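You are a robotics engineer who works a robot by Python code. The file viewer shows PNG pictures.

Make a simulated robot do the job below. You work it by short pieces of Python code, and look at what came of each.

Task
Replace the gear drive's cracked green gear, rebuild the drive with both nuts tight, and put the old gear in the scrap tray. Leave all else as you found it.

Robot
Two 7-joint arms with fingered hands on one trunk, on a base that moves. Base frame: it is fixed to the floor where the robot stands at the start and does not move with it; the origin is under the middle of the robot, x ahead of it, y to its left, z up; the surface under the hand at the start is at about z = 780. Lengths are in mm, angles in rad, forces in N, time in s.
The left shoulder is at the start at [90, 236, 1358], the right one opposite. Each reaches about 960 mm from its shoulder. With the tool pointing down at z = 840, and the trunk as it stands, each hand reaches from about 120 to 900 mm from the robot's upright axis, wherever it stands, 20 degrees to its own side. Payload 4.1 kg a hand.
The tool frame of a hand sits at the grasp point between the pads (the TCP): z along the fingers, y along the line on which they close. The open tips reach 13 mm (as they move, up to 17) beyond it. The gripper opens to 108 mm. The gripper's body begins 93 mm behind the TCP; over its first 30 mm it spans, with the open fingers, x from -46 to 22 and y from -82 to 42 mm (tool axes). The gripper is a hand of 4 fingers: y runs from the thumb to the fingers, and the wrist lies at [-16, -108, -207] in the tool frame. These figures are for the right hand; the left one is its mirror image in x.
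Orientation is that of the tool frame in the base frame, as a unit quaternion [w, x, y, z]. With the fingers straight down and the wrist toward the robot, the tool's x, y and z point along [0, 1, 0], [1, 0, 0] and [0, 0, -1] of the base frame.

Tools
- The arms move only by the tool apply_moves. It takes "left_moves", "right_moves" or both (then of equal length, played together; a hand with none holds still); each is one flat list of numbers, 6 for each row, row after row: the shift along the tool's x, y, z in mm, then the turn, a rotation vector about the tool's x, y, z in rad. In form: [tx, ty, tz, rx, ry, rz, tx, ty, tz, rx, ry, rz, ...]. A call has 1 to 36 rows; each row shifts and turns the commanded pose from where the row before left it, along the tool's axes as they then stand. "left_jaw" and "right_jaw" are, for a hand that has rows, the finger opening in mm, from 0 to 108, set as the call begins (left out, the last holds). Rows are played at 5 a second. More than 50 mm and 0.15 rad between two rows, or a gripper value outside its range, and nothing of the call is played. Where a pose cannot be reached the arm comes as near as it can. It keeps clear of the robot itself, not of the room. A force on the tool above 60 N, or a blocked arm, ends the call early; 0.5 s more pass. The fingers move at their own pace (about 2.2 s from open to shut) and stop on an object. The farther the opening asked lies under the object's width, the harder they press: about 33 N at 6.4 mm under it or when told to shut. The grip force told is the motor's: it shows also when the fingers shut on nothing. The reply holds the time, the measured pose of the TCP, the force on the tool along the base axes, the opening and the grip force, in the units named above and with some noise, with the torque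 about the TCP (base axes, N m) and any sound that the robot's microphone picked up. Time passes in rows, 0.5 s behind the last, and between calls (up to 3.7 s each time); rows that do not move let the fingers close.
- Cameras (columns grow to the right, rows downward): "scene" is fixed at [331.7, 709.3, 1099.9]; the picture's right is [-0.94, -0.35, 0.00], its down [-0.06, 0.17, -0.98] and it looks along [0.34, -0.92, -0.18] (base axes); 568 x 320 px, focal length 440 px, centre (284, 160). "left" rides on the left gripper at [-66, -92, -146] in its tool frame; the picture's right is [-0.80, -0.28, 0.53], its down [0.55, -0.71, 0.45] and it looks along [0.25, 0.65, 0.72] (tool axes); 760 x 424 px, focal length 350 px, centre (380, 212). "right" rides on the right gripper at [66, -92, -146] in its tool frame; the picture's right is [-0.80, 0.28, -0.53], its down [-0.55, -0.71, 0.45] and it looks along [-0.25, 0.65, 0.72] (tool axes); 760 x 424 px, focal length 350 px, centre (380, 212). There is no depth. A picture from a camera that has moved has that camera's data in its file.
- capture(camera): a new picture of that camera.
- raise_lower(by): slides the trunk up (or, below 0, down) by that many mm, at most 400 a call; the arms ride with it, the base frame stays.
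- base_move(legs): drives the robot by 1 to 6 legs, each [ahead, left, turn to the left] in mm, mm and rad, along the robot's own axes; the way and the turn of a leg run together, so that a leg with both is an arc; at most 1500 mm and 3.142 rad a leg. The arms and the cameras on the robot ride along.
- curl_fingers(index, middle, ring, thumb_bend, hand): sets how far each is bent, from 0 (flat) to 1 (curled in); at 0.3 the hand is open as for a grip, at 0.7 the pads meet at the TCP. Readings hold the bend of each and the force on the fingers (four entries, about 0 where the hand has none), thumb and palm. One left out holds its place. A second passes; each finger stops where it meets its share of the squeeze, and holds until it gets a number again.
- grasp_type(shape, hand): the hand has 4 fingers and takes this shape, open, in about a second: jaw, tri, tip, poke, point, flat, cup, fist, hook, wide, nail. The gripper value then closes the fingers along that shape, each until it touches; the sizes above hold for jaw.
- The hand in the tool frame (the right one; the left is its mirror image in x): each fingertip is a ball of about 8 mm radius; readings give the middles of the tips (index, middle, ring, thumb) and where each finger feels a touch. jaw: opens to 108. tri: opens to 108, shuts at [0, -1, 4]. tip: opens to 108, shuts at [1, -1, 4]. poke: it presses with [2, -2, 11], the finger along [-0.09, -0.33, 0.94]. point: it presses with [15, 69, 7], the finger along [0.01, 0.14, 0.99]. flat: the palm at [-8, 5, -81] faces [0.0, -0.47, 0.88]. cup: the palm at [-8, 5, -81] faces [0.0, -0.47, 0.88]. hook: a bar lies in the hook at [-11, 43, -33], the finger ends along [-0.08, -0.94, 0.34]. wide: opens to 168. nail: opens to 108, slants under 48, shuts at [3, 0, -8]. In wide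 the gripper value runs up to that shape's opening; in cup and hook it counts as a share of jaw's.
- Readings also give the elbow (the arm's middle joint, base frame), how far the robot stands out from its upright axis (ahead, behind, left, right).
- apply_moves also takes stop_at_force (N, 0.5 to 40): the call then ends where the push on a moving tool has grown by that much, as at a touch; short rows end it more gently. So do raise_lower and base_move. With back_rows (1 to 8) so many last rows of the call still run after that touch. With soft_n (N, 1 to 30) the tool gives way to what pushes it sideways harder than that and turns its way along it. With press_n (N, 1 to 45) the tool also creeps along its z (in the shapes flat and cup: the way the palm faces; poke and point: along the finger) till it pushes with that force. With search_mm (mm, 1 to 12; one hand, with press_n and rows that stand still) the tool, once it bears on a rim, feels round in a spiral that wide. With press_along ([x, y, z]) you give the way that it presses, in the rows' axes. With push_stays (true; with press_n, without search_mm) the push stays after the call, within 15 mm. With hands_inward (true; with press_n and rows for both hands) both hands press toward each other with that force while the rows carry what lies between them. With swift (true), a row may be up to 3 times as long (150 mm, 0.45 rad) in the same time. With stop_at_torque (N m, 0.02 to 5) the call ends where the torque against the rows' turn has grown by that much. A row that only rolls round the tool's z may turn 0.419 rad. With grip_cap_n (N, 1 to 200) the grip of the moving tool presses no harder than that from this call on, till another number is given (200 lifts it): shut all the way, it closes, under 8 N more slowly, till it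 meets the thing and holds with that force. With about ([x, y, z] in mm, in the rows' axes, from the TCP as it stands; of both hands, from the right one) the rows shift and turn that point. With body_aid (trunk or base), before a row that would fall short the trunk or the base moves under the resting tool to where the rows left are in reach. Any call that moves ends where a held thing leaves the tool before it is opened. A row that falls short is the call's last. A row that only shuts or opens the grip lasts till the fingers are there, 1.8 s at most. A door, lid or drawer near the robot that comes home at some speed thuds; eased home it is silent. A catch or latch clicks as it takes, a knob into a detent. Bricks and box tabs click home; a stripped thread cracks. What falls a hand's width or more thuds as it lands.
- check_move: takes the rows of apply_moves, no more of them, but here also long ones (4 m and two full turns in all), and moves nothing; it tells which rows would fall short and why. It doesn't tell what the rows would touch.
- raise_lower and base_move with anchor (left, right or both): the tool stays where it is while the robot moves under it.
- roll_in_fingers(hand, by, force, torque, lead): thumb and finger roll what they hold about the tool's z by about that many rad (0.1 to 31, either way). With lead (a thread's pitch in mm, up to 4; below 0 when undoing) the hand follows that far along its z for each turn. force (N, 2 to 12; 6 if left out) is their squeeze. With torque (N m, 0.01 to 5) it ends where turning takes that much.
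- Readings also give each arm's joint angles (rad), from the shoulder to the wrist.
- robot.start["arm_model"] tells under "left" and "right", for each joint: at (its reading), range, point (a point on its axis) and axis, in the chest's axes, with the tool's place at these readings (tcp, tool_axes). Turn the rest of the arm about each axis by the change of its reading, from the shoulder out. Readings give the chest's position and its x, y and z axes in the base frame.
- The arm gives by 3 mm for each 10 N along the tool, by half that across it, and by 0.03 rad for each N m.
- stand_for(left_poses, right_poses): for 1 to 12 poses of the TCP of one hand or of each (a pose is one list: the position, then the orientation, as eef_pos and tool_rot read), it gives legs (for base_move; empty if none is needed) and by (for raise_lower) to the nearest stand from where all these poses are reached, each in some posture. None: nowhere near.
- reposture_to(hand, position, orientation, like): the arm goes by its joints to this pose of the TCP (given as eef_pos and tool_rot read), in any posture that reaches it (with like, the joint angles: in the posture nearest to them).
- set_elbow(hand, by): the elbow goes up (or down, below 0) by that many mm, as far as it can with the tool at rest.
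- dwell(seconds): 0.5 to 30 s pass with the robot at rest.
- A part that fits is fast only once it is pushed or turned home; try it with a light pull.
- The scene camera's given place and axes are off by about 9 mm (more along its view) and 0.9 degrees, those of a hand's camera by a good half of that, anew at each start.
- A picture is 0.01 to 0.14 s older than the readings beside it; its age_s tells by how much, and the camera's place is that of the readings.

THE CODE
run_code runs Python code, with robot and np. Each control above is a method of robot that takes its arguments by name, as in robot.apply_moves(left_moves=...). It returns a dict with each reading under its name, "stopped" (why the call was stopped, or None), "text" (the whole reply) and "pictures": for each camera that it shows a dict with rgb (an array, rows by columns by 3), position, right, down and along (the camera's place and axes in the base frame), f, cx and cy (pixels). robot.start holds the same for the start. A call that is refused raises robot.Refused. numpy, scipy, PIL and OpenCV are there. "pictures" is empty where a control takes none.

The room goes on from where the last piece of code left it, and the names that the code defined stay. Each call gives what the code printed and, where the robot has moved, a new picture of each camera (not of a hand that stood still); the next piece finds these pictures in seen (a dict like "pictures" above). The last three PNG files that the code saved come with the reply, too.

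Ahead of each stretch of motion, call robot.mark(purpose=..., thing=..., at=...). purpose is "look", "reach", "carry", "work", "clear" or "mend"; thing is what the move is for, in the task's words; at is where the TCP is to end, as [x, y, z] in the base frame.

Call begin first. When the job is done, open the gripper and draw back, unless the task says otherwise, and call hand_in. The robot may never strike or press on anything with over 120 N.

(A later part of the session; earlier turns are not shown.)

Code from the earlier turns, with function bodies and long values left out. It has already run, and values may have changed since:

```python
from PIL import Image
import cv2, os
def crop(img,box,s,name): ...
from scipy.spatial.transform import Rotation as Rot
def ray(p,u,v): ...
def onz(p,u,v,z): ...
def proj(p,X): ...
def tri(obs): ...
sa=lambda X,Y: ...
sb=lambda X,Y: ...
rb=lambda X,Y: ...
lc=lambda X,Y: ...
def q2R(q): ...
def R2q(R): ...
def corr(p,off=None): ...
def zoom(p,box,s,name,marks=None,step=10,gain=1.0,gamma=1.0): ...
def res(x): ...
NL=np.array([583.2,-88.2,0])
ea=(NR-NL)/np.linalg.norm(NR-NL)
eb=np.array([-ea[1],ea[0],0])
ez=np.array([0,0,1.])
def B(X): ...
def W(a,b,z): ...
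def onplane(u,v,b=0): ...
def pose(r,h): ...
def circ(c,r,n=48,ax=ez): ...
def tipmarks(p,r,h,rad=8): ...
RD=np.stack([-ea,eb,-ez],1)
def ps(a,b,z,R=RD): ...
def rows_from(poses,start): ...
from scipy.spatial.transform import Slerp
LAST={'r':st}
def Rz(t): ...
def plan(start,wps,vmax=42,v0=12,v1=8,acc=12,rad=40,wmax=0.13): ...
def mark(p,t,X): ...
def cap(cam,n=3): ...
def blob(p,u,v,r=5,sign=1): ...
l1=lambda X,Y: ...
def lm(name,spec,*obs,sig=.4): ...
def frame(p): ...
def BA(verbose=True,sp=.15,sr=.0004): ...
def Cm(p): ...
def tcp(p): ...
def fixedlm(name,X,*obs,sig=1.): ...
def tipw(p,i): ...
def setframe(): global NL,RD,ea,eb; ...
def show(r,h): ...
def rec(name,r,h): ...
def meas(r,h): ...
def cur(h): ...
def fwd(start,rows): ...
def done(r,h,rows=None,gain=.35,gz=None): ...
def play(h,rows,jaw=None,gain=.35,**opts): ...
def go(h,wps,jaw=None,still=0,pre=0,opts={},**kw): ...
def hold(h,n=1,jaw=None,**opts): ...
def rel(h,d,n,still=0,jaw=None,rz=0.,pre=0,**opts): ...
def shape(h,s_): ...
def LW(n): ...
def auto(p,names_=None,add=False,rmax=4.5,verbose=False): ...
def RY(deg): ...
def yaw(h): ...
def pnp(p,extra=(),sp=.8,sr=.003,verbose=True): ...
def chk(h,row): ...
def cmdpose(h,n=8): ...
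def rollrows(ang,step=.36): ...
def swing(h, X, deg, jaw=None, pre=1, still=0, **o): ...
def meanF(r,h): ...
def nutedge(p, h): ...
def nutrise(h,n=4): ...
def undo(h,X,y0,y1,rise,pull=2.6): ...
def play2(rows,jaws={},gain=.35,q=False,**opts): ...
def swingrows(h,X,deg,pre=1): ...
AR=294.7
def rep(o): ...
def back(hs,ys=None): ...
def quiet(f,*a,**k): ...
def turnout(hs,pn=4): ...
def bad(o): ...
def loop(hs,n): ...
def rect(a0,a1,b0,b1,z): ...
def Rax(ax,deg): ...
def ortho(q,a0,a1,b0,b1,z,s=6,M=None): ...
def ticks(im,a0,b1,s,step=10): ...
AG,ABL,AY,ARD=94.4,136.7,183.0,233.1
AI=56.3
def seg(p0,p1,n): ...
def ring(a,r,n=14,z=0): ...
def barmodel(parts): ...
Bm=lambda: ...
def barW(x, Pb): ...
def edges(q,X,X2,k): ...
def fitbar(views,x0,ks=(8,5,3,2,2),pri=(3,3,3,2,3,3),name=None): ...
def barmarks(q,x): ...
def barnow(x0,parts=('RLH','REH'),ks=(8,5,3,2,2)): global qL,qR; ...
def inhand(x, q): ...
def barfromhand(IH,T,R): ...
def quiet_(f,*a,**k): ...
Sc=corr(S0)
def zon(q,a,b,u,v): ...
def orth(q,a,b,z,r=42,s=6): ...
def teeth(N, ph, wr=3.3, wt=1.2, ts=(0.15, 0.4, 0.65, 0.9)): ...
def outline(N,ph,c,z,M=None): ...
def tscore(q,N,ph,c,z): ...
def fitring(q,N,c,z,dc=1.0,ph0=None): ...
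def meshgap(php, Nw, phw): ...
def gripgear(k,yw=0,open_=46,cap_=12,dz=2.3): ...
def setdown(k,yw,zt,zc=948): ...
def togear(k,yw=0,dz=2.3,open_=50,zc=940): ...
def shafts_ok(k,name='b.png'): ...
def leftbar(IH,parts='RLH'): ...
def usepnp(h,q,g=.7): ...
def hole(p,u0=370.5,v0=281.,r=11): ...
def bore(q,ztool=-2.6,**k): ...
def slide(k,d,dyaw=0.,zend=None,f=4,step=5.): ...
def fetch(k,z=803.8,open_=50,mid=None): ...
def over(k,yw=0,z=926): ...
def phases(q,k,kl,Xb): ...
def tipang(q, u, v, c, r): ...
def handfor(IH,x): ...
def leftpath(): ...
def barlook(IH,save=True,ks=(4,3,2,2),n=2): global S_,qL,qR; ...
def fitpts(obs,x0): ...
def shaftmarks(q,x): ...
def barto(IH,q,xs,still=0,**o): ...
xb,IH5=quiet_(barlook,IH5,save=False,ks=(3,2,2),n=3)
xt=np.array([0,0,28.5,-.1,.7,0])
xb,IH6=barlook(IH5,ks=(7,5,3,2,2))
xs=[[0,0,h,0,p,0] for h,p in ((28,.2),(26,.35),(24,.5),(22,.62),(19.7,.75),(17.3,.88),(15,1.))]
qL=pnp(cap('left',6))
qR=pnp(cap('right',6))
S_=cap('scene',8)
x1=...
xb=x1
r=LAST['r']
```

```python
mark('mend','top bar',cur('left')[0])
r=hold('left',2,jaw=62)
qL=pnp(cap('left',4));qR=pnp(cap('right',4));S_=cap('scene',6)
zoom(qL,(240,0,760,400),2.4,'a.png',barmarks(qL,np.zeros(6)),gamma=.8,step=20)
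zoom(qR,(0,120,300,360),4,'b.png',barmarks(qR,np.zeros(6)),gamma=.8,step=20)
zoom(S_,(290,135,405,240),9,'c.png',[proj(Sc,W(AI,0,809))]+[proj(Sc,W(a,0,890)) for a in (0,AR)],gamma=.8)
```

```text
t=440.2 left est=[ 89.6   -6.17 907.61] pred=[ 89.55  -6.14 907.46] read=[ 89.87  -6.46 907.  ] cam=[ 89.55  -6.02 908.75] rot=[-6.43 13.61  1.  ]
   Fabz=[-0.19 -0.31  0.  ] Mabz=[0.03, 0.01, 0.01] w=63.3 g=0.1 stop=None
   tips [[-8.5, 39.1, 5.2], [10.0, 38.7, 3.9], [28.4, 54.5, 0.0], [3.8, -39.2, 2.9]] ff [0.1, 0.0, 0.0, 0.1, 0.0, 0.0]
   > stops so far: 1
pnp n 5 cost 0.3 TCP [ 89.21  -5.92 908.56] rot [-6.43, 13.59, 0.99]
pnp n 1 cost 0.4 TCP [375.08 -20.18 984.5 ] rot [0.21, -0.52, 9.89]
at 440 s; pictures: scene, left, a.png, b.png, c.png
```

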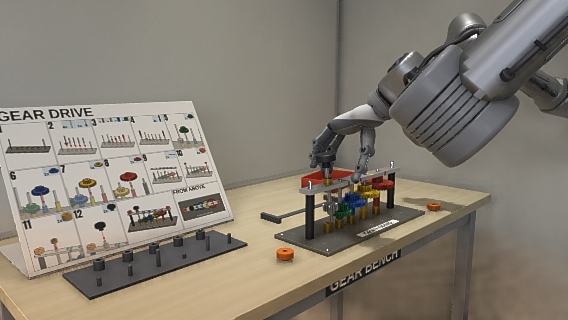

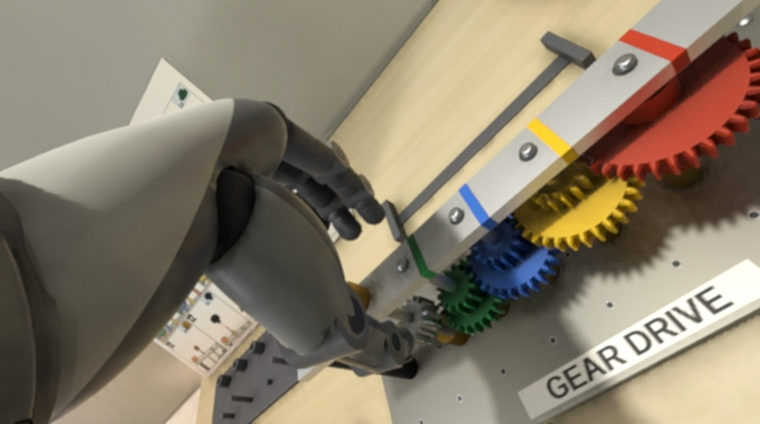

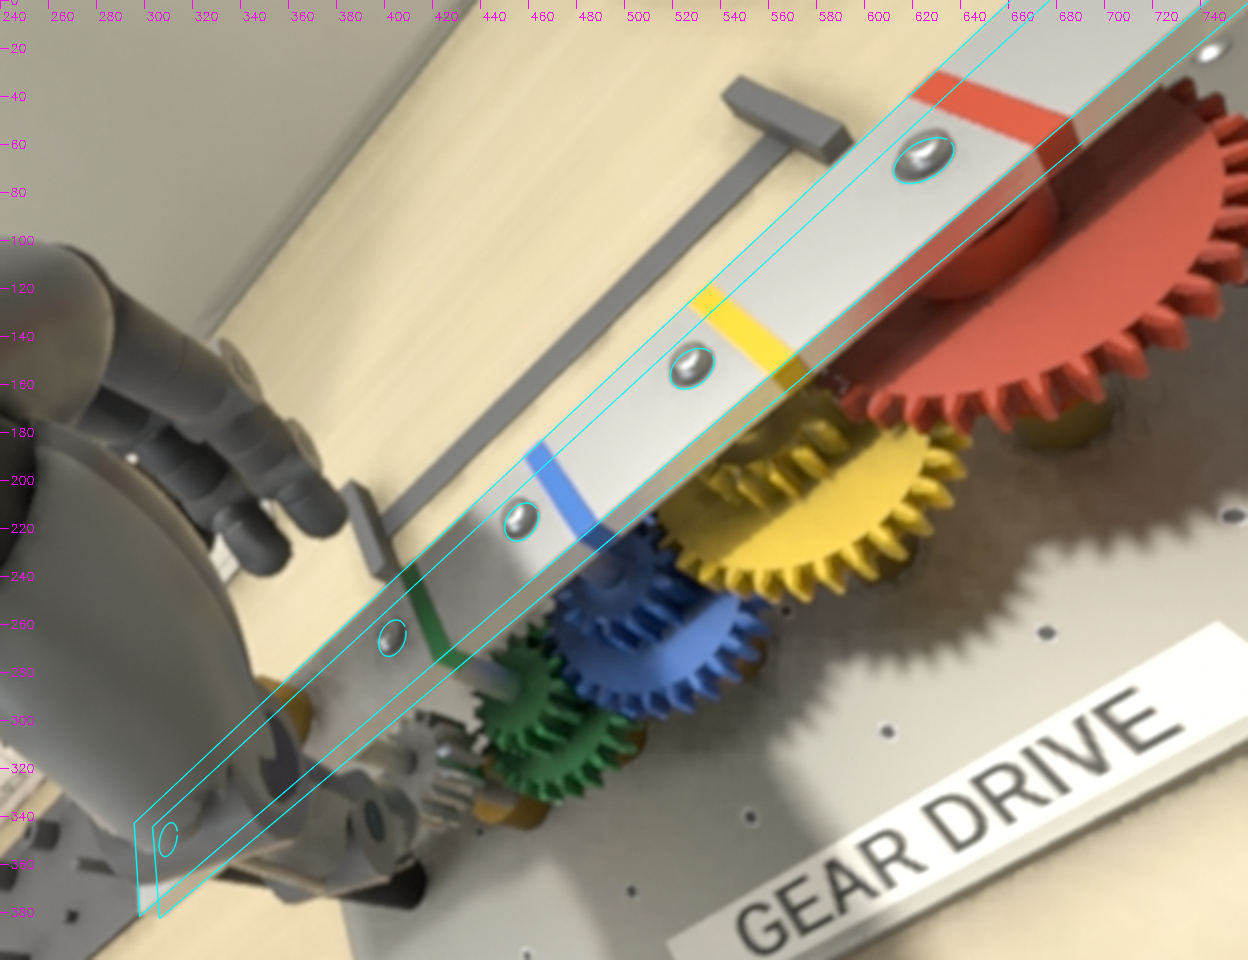

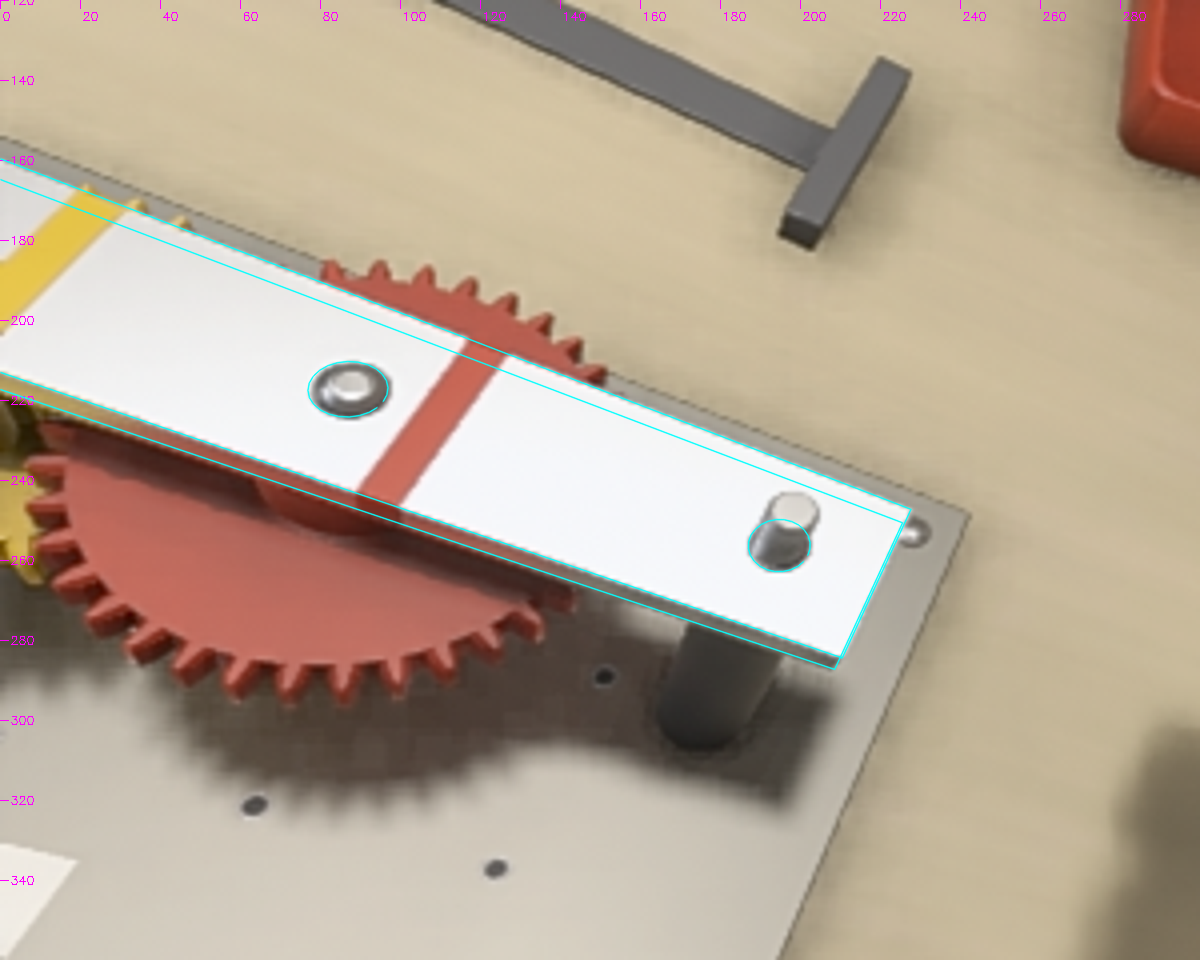

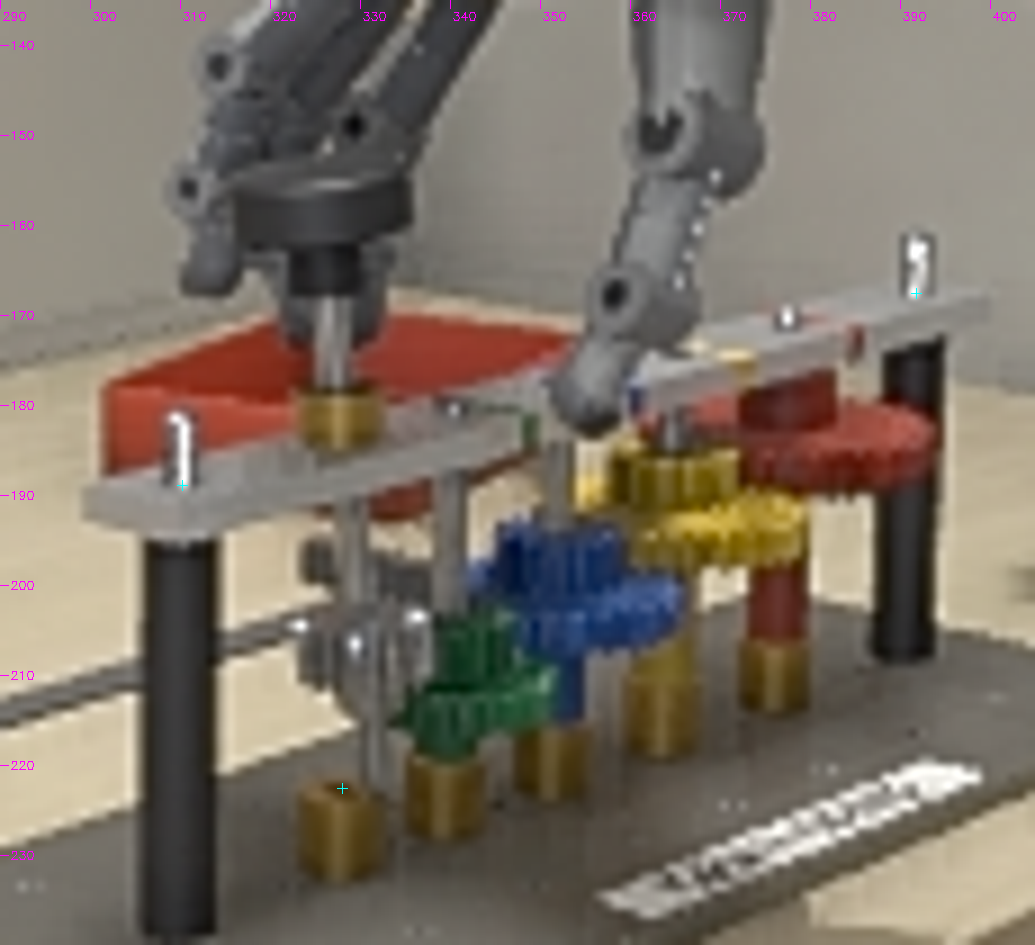

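```python
print('scene knob',proj(Sc,W(AI,0,948)),proj(Sc,W(52.2,5.6,948)))
usepnp('left',qL,1.)
ax=np.array([-4.9,6.7,78.]);ax/=np.linalg.norm(ax);axW=Bm()@ax
Rt=Rot.from_rotvec(np.cross(ez,axW)/np.linalg.norm(np.cross(ez,axW))*np.arccos(ax[2])).as_matrix()@RD
piv=W(AI-.3,.4,887);Xg=piv+axW*64-Rt[:,1]*1.2
T,R=cur('left');mark('mend','knob',Xg)
r=go('left',[(T+ez*50-ea*2,R,18),(W(76,2,981),Rt,14),(Xg+axW*27,Rt)],v0=8,v1=5,vmax=30,acc=8)
if not r['stopped']:
    r=shape('left','tri')
qL=pnp(cap('left',4));S_=cap('scene',6)
def axring(q,h,rr,piv=piv,axW=axW):
    u=np.cross(axW,eb);u/=np.linalg.norm(u);v=np.cross(axW,u);t=np.linspace(0,2*np.pi,40)[:,None]
    return proj(q,piv+axW*h+rr*(np.cos(t)*u+np.sin(t)*v))
zoom(qL,(320,220,520,390),5.5,'a.png',[axring(qL,67,20),axring(qL,54,20),axring(qL,-35,16),axring(qL,-78,4)],gamma=.7)
zoom(S_,(295,125,360,240),9,'c.png',[proj(Sc,W(AI,0,809)),axring(Sc,67,20),axring(Sc,54,20),axring(Sc,-78,4)],gamma=.8,step=5)
```

```text
scene knob [329.31 155.69] [325.81 155.6 ]
t=442.5 left est=[ 50.29   6.81 977.61] pred=[ 50.31   6.98 977.59] read=[ 50.65   7.16 977.2 ] cam=[ 49.84   5.87 978.11] rot=[ 4.96 -3.97  0.11]
   Fabz=[-0.32 -0.26 -0.5 ] Mabz=[0.04, -0.01, 0.02] w=62.9 g=0.0 stop=None
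   tips [[-8.5, 39.1, 5.2], [10.2, 37.5, 3.6], [27.1, 39.0, 0.4], [3.8, -39.2, 2.9]] ff [0.0, 0.0, 0.0, 0.0, 0.0, 0.0]
   > stops so far: 1
t=443.4 left est=[ 50.15   6.73 977.62] pred=[ 50.29   6.81 977.61] read=[ 50.29   7.21 977.2 ] cam=[ 49.49   5.92 978.08] rot=[ 4.86 -3.94 -0.03]
   Fabz=[-0.75  0.21  0.  ] Mabz=[-0.01, -0.02, 0.03] w=104.9 g=0.1 stop=None
   tips [[-8.9, 56.5, 5.7], [8.8, 61.5, 3.3], [26.3, -7.6, -57.5], [6.6, -61.2, 1.8]] ff [0.0, 0.0, 0.1, 0.0, 0.1, 0.1]
   > stops so far: 1
pnp n 10 cost 21.3 TCP [ 49.21   6.86 977.72] rot [4.81, -3.94, 0.08]
at 443 s; pictures: scene, left, a.png, c.png
```

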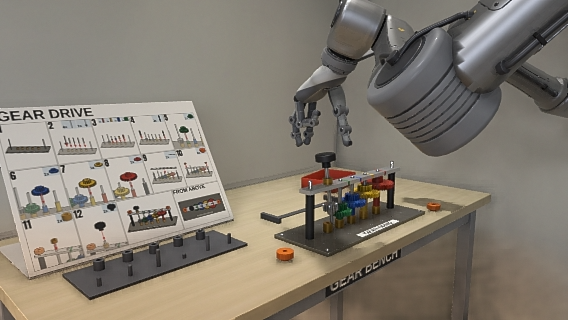

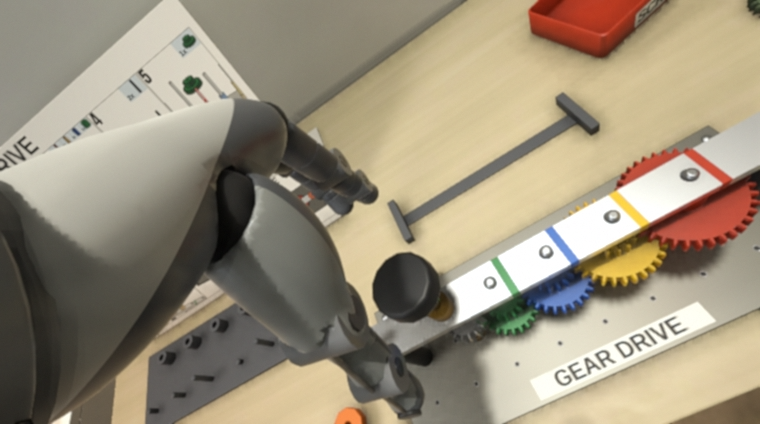

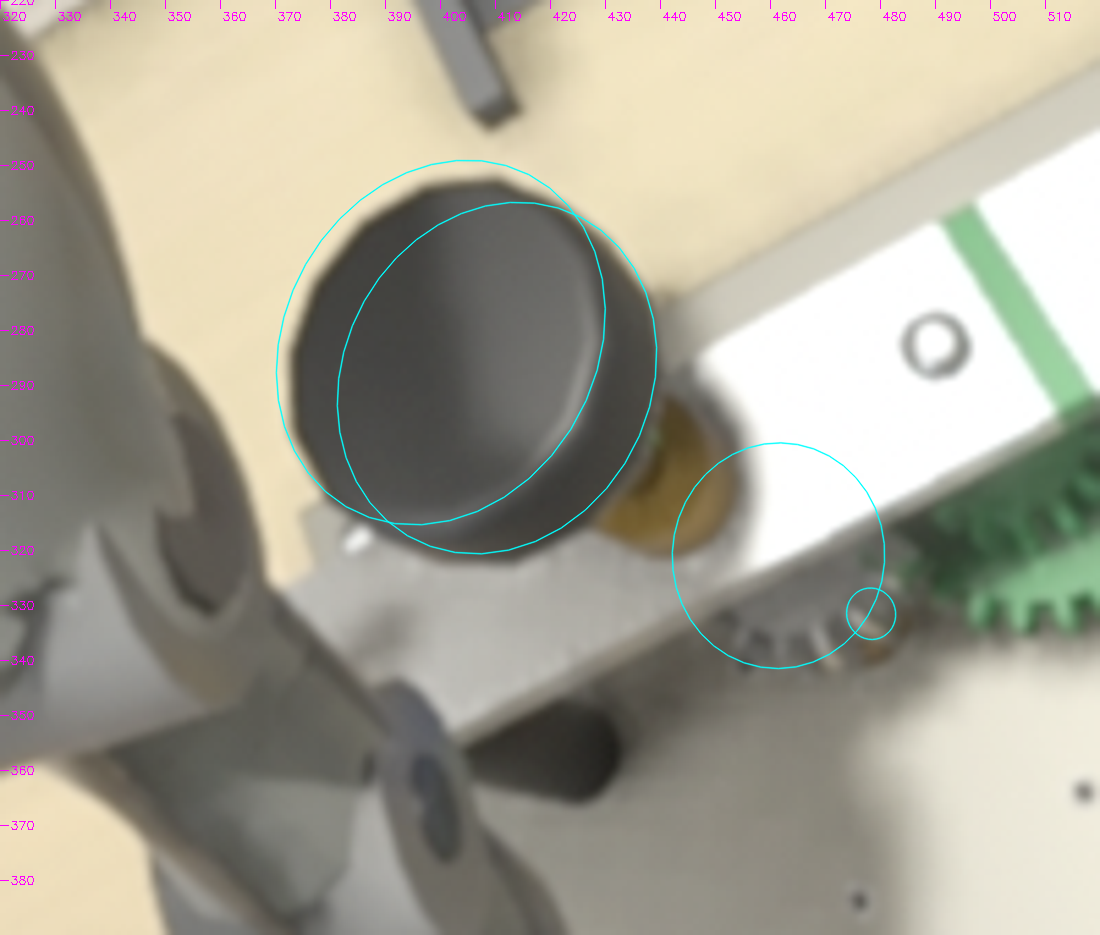

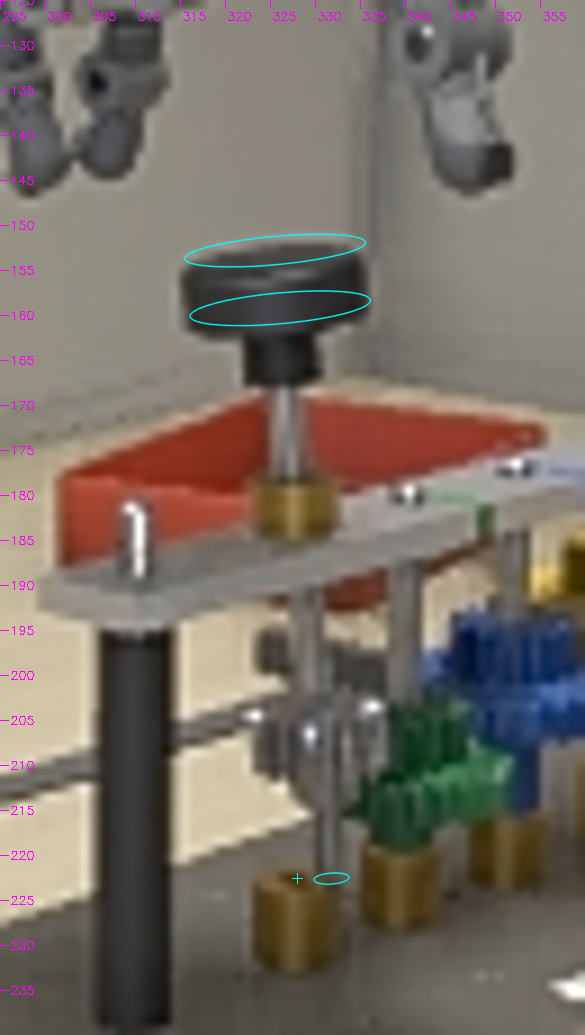

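```python
usepnp('left',qL,.7)
Xg=piv+axW*62.5-Rt[:,1]*1.4
mark('reach','knob',Xg)
r=go('left',[(Xg,Rt)],jaw=54,vmax=8,v0=5,v1=3,acc=3,opts=dict(grip_cap_n=12))
r=hold('left',2,jaw=20,gain=0)
qL=pnp(cap('left',3));S_=cap('scene',6)
zoom(qL,(320,220,520,390),5.5,'a.png',[axring(qL,65.5,19),axring(qL,53,20),axring(qL,-35,16),axring(qL,-78,4)],gamma=.7)
zoom(S_,(295,125,360,240),9,'c.png',[proj(Sc,W(AI,0,809)),axring(Sc,65.5,20),axring(Sc,53,20),axring(Sc,-78,4)],gamma=.8,step=5)
```

```text
t=444.9 left est=[ 52.36   4.12 949.02] pred=[ 52.09   4.34 949.27] read=[ 53.49   4.27 948.  ] cam=[ 52.22   3.14 949.1 ] rot=[ 5.28 -3.49  0.08]
   Fabz=[ 0.1  -0.94 -1.3 ] Mabz=[-0.0, -0.01, 0.01] w=58.3 g=2.3 stop=None
   tips [[-9.3, 37.2, 4.2], [9.8, 36.4, 3.5], [26.8, -8.8, -59.9], [3.6, -37.1, 2.8]] ff [0.0, 0.1, 0.0, 0.1, 0.0, 0.1]
   > stops so far: 1
t=446.6 left est=[ 52.36   4.12 949.02] pred=[ 52.36   4.12 949.02] read=[ 53.4    4.23 948.  ] cam=[ 52.14   3.16 949.14] rot=[ 5.28 -3.47  0.08]
   Fabz=[ 0.89 -0.26 -0.1 ] Mabz=[-0.0, -0.01, -0.02] w=33.4 g=8.3 stop=None
   tips [[-8.7, 22.9, 3.9], [9.2, 24.3, 3.5], [27.3, -7.4, -66.6], [1.3, -26.1, 3.4]] ff [3.7, 4.9, 0.0, 0.1, 8.2, 0.0]
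   > left_touch: [[-7.6, 18.3, 4.2], [7.8, 19.4, 4.3], -, [2.4, -20.0, 3.3]]
   > stops so far: 1
pnp n 9 cost 1.1 TCP [ 52.67   4.05 949.41] rot [5.21, -3.57, 0.06]
at 447 s; pictures: scene, left, a.png, c.png
```

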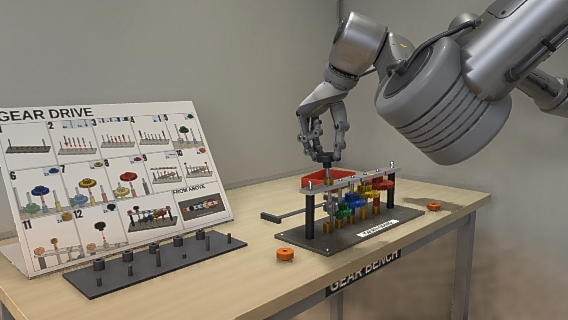

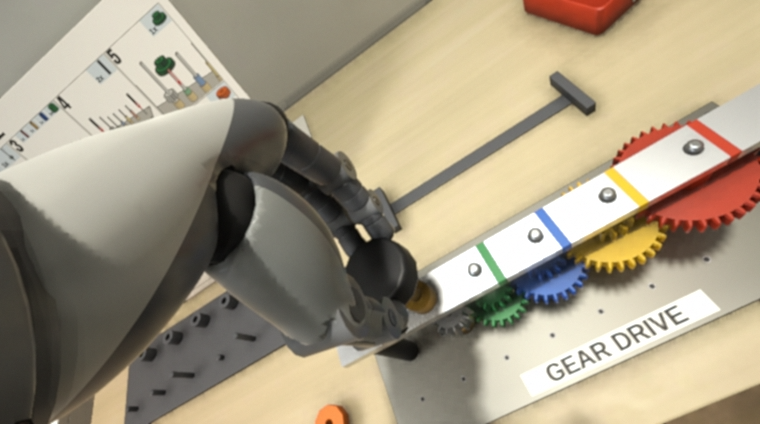

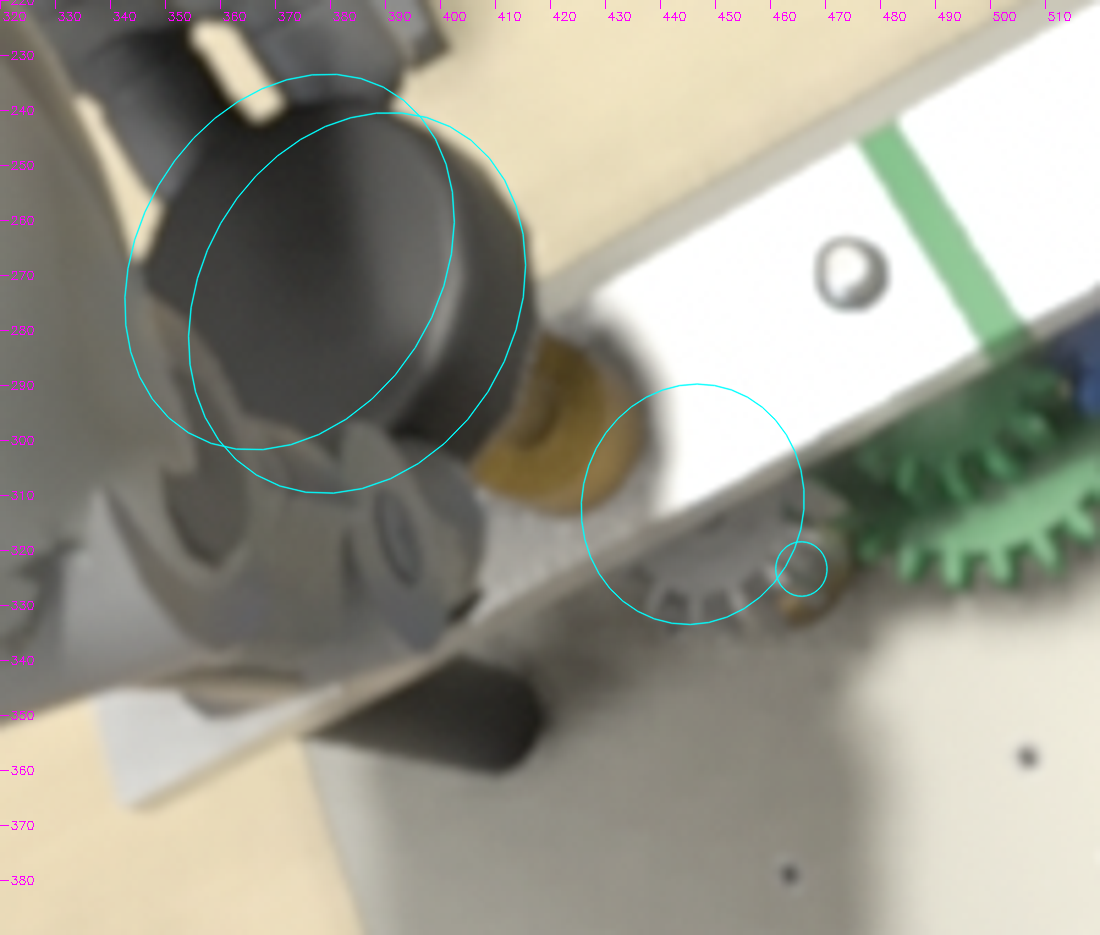

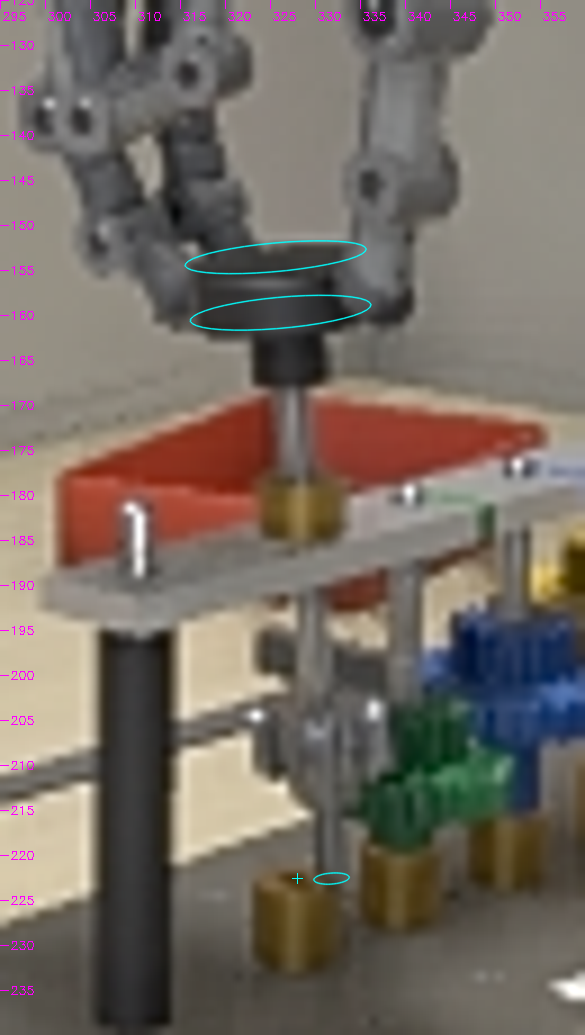

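```python
usepnp('left',qL,1.)
T,R=cur('left');X1=T+axW*3.5;X2=W(AI,-1.2,X1[2]+.3);Rm=Slerp([0,1],Rot.from_matrix([R,RD]))
mark('mend','input shaft',X2)
ps_=[(T+axW*2,R),(X1+(X2-X1)*.1,Rm(.1).as_matrix()),(X1+(X2-X1)*.45,Rm(.45).as_matrix()),(X1+(X2-X1)*.85,Rm(.85).as_matrix()),(X2,RD)]
r=play('left',rows_from(ps_,(T,R)),gain=.2)
def shaftlook(h=0):
    global qL,S_
    qL=pnp(cap('left',5));S_=cap('scene',8);p0=W(AI,0,887+h)
    zoom(qL,(380,240,520,370),8,'a.png',[axring(qL,53,20,p0,ez),axring(qL,-35,16,p0,ez),axring(qL,-35,11.7,p0,ez),axring(qL,-78,9.5,W(AI,0,887),ez)],gamma=.6)
    zoom(S_,(310,145,350,240),12,'c.png',[proj(Sc,W(AI,0,z)) for z in (809,820,860,875,915,945)],gamma=.8,step=5)
shaftlook(3.8)
```

```text
t=448.1 left est=[ 56.45  -1.36 952.83] pred=[ 56.3   -1.2  952.79] read=[ 56.72  -1.4  952.1 ] cam=[ 57.35  -2.63 953.85] rot=[-0.11 -0.02 -0.36]
   Fabz=[ 0.8  -0.08 -1.9 ] Mabz=[0.01, -0.02, 0.0] w=32.1 g=11.4 stop=None
   tips [[-8.7, 23.1, 5.2], [9.1, 24.3, 5.0], [26.6, -4.3, -70.8], [1.3, -26.1, 3.4]] ff [4.7, 5.3, 0.1, 0.0, 9.7, 0.0]
   > left_touch: [[-6.6, 18.4, 5.1], [8.4, 18.8, 4.7], -, [2.4, -19.8, 3.4]]
   > stops so far: 1
pnp n 10 cost 12.1 TCP [ 56.12  -0.81 953.08] rot [-0.18, 0.04, -0.35]
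at 448 s; pictures: scene, left, a.png, c.png
```

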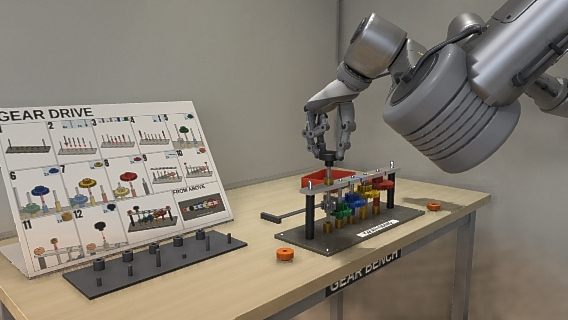

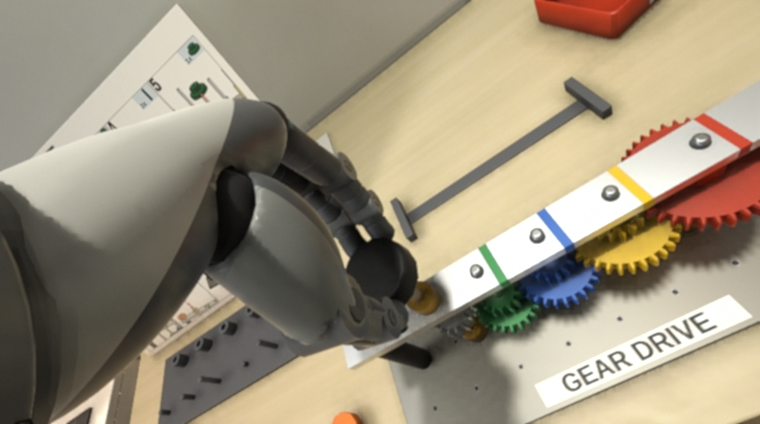

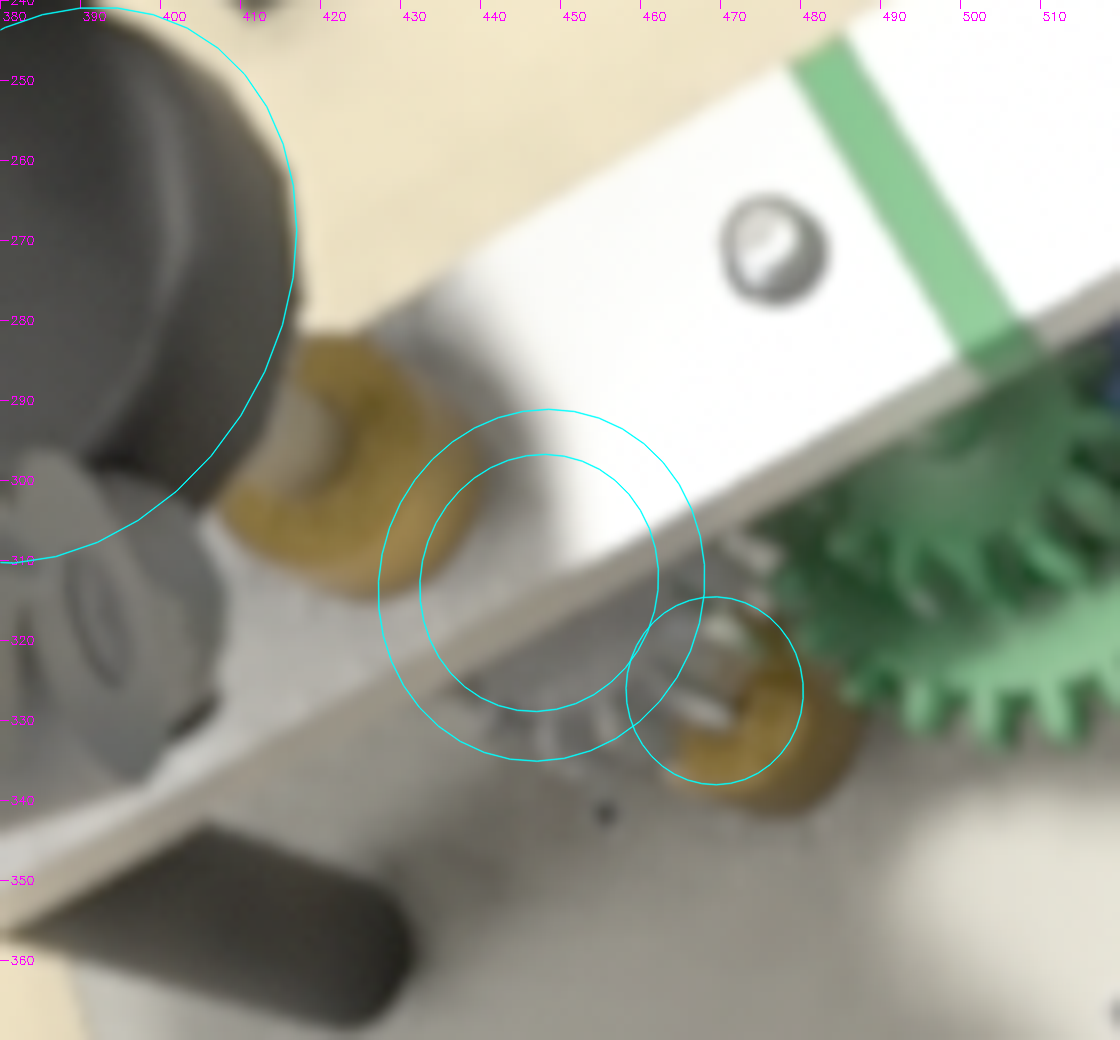

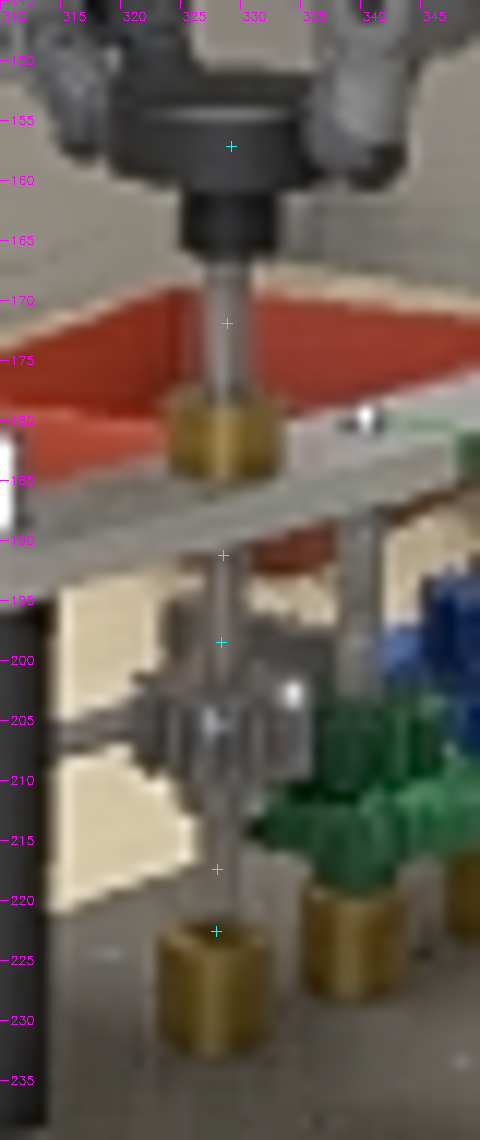

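```python
qL=pnp(cap('left',10))
def polar(q,c,z,r0,r1,t0,t1,s=12):
    tt,rr=np.meshgrid(np.radians(np.arange(t0,t1,.15)),np.arange(r0,r1,1/s))
    X=NL+(c[0]+rr*np.cos(tt))[...,None]*ea+(c[1]+rr*np.sin(tt))[...,None]*eb+z*ez
    uv=proj(q,X)-.5;im=cv2.remap(q['rgb'],uv[...,0].astype(np.float32),uv[...,1].astype(np.float32),cv2.INTER_CUBIC)
    im=(np.clip(im/255.*1.5,0,1)**.8*255).astype(np.uint8).copy()
    for t in range(t0,t1,10):
        x=int((t-t0)/.15);cv2.line(im,(x,0),(x,10),(255,0,255),1);cv2.putText(im,str(t),(x+2,22),0,.4,(255,0,255),1)
    return im
im1=polar(qL,(AI+.3,-.5),854.8,6,22,200,360,s=20);im2=polar(qL,(AG,0),831,16,32,180,340,s=20)
Image.fromarray(np.vstack([im1,im2])).save('a.png');print(B(qL['position']))
print(fitring(qL,24,(AG,0),831,dc=.5))
```

```text
pnp n 10 cost 12.1 TCP [ 56.12  -0.81 953.09] rot [-0.18, 0.04, -0.35]
[ 121.53 -101.28 1100.79]
(np.float64(1.7321250421910714), array([93.78, -0.29]), np.float64(0.11395734434498057), np.float64(0.04557359853133247))
at 448 s; pictures: a.png
```

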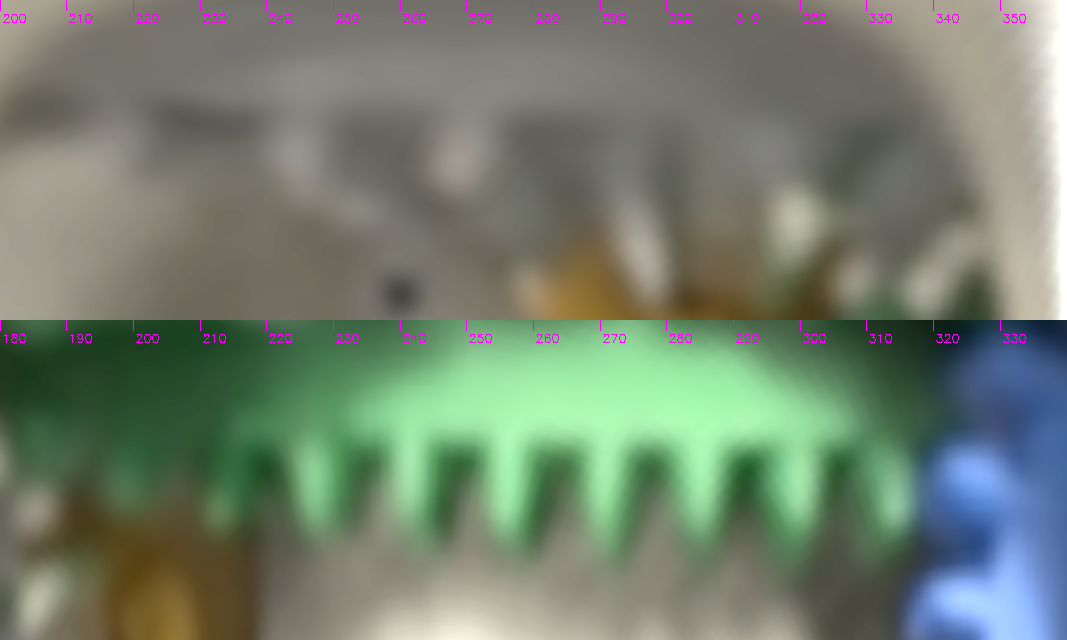

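```python
T,R=cur('left');d=ea*.25-eb*.4
mark('mend','input shaft',W(AI,-1.3,929))
ps_=[(T+d-ez*z,R) for z in (.3,1.6,3,4.5,6,8,10,12,14.5,17,19.5,22,24,25.5)]
r=play('left',rows_from(ps_,(T,R))+[0.]*12,gain=.2,stop_at_force=4.5)
shaftlook(cur('left')[0][2]-949)
```

```text
t=449.9 left est=[ 56.24  -0.7  949.66] pred=[ 56.7   -1.76 927.33] read=[ 56.24  -0.08 949.4 ] cam=[ 56.01  -0.79 949.92] rot=[-0.07 -0.01 -0.35]
   Fabz=[-0.64 -0.29  0.2 ] Mabz=[-0.05, 0.02, 0.04] w=32.1 g=11.8 stop=stopped in row 6 (left hand): the force on the tool changed by as much as was asked; the commanded pose now lies on the row's line, as far along as the tool got
   tips [[-10.0, 21.5, 4.0], [9.6, 24.2, 3.9], [26.6, -4.3, -70.8], [1.3, -26.1, 3.4]] ff [5.5, 6.4, 0.1, 0.0, 11.8, 0.1]
   > left_touch: [[-6.8, 17.4, 4.6], [7.9, 18.6, 5.2], -, [1.5, -19.6, 2.5]]
   > stops so far: 1
   > stopped in row 6 (left hand): the force on the tool changed by as much as was asked; the commanded pose now lies on the row's line, as far along as the tool got
pnp n 9 cost 2.9 TCP [ 55.84  -0.31 949.63] rot [-0.06, -0.0, -0.35]
at 450 s; pictures: scene, left, a.png, c.png
```

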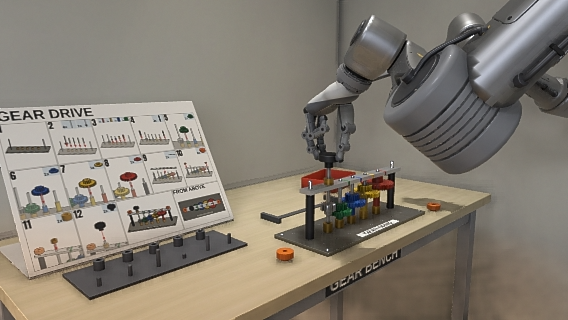

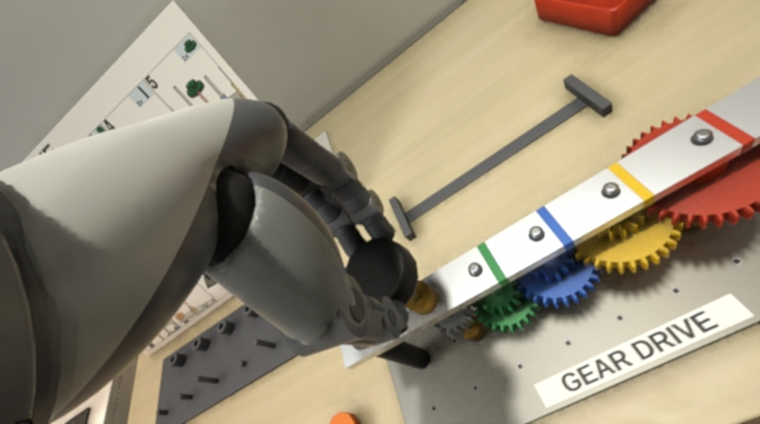

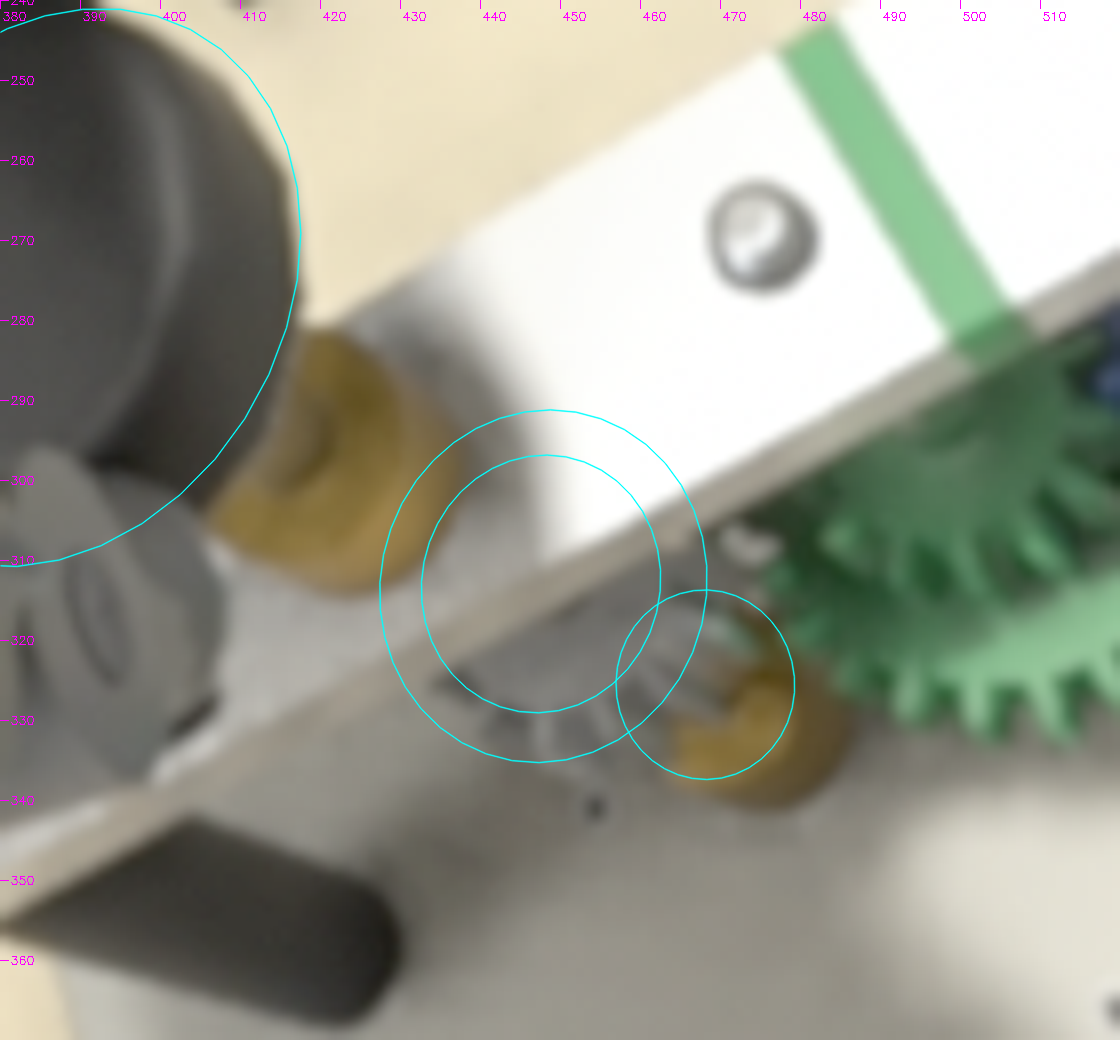

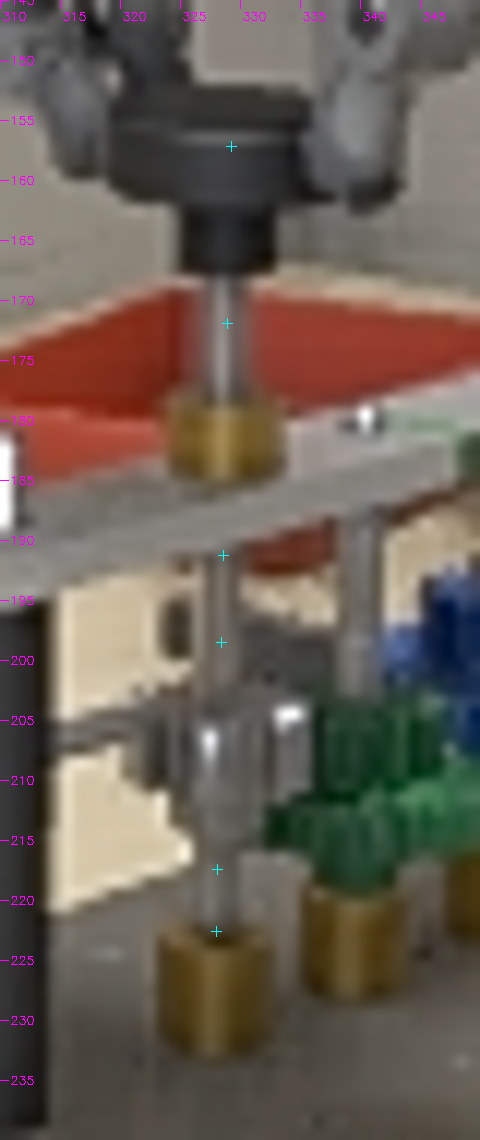

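```python
usepnp('left',qL,.8);T,R=cur('left');pv=W(AI,0,887);dd=-.62*ea+.78*eb
def swept(s):
    Q=Rot.from_rotvec(-(s/78)*np.cross(ez,dd)).as_matrix();return pv+Q@(T-pv),Q@R
print(B(pv+Rot.from_rotvec(-(2/78)*np.cross(ez,dd)).as_matrix()@(-78*ez)))
r=play('left',rows_from([swept(s) for s in (.35,.7,1.05,1.4,1.75,2.1)],(T,R))+[0.]*12,gain=.2,press_n=1.5,press_along=[0,0,1])
shaftlook(cur('left')[0][2]-949)
```

```text
[ 55.06   1.56 809.03]
t=451.6 left est=[ 57.16  -2.   948.73] pred=[ 56.96  -1.7  949.29] read=[ 57.85  -3.41 948.2 ] cam=[ 58.1   -3.01 949.26] rot=[-1.28  0.94 -0.35]
   Fabz=[ 0.67 -0.03 -0.6 ] Mabz=[-0.04, -0.03, 0.03] w=32.1 g=11.6 stop=None
   tips [[-10.0, 21.5, 4.0], [9.6, 24.2, 3.9], [26.6, -4.3, -70.8], [1.3, -26.1, 3.4]] ff [5.5, 6.1, 0.0, 0.0, 11.6, 0.0]
   > left_touch: [[-6.3, 18.2, 4.5], [7.7, 19.2, 4.8], -, [2.2, -19.5, 3.4]]
   > stops so far: 1
pnp n 9 cost 13.8 TCP [ 57.27  -2.51 949.61] rot [-1.26, 1.0, -0.32]
at 452 s; pictures: scene, a.png, c.png
```

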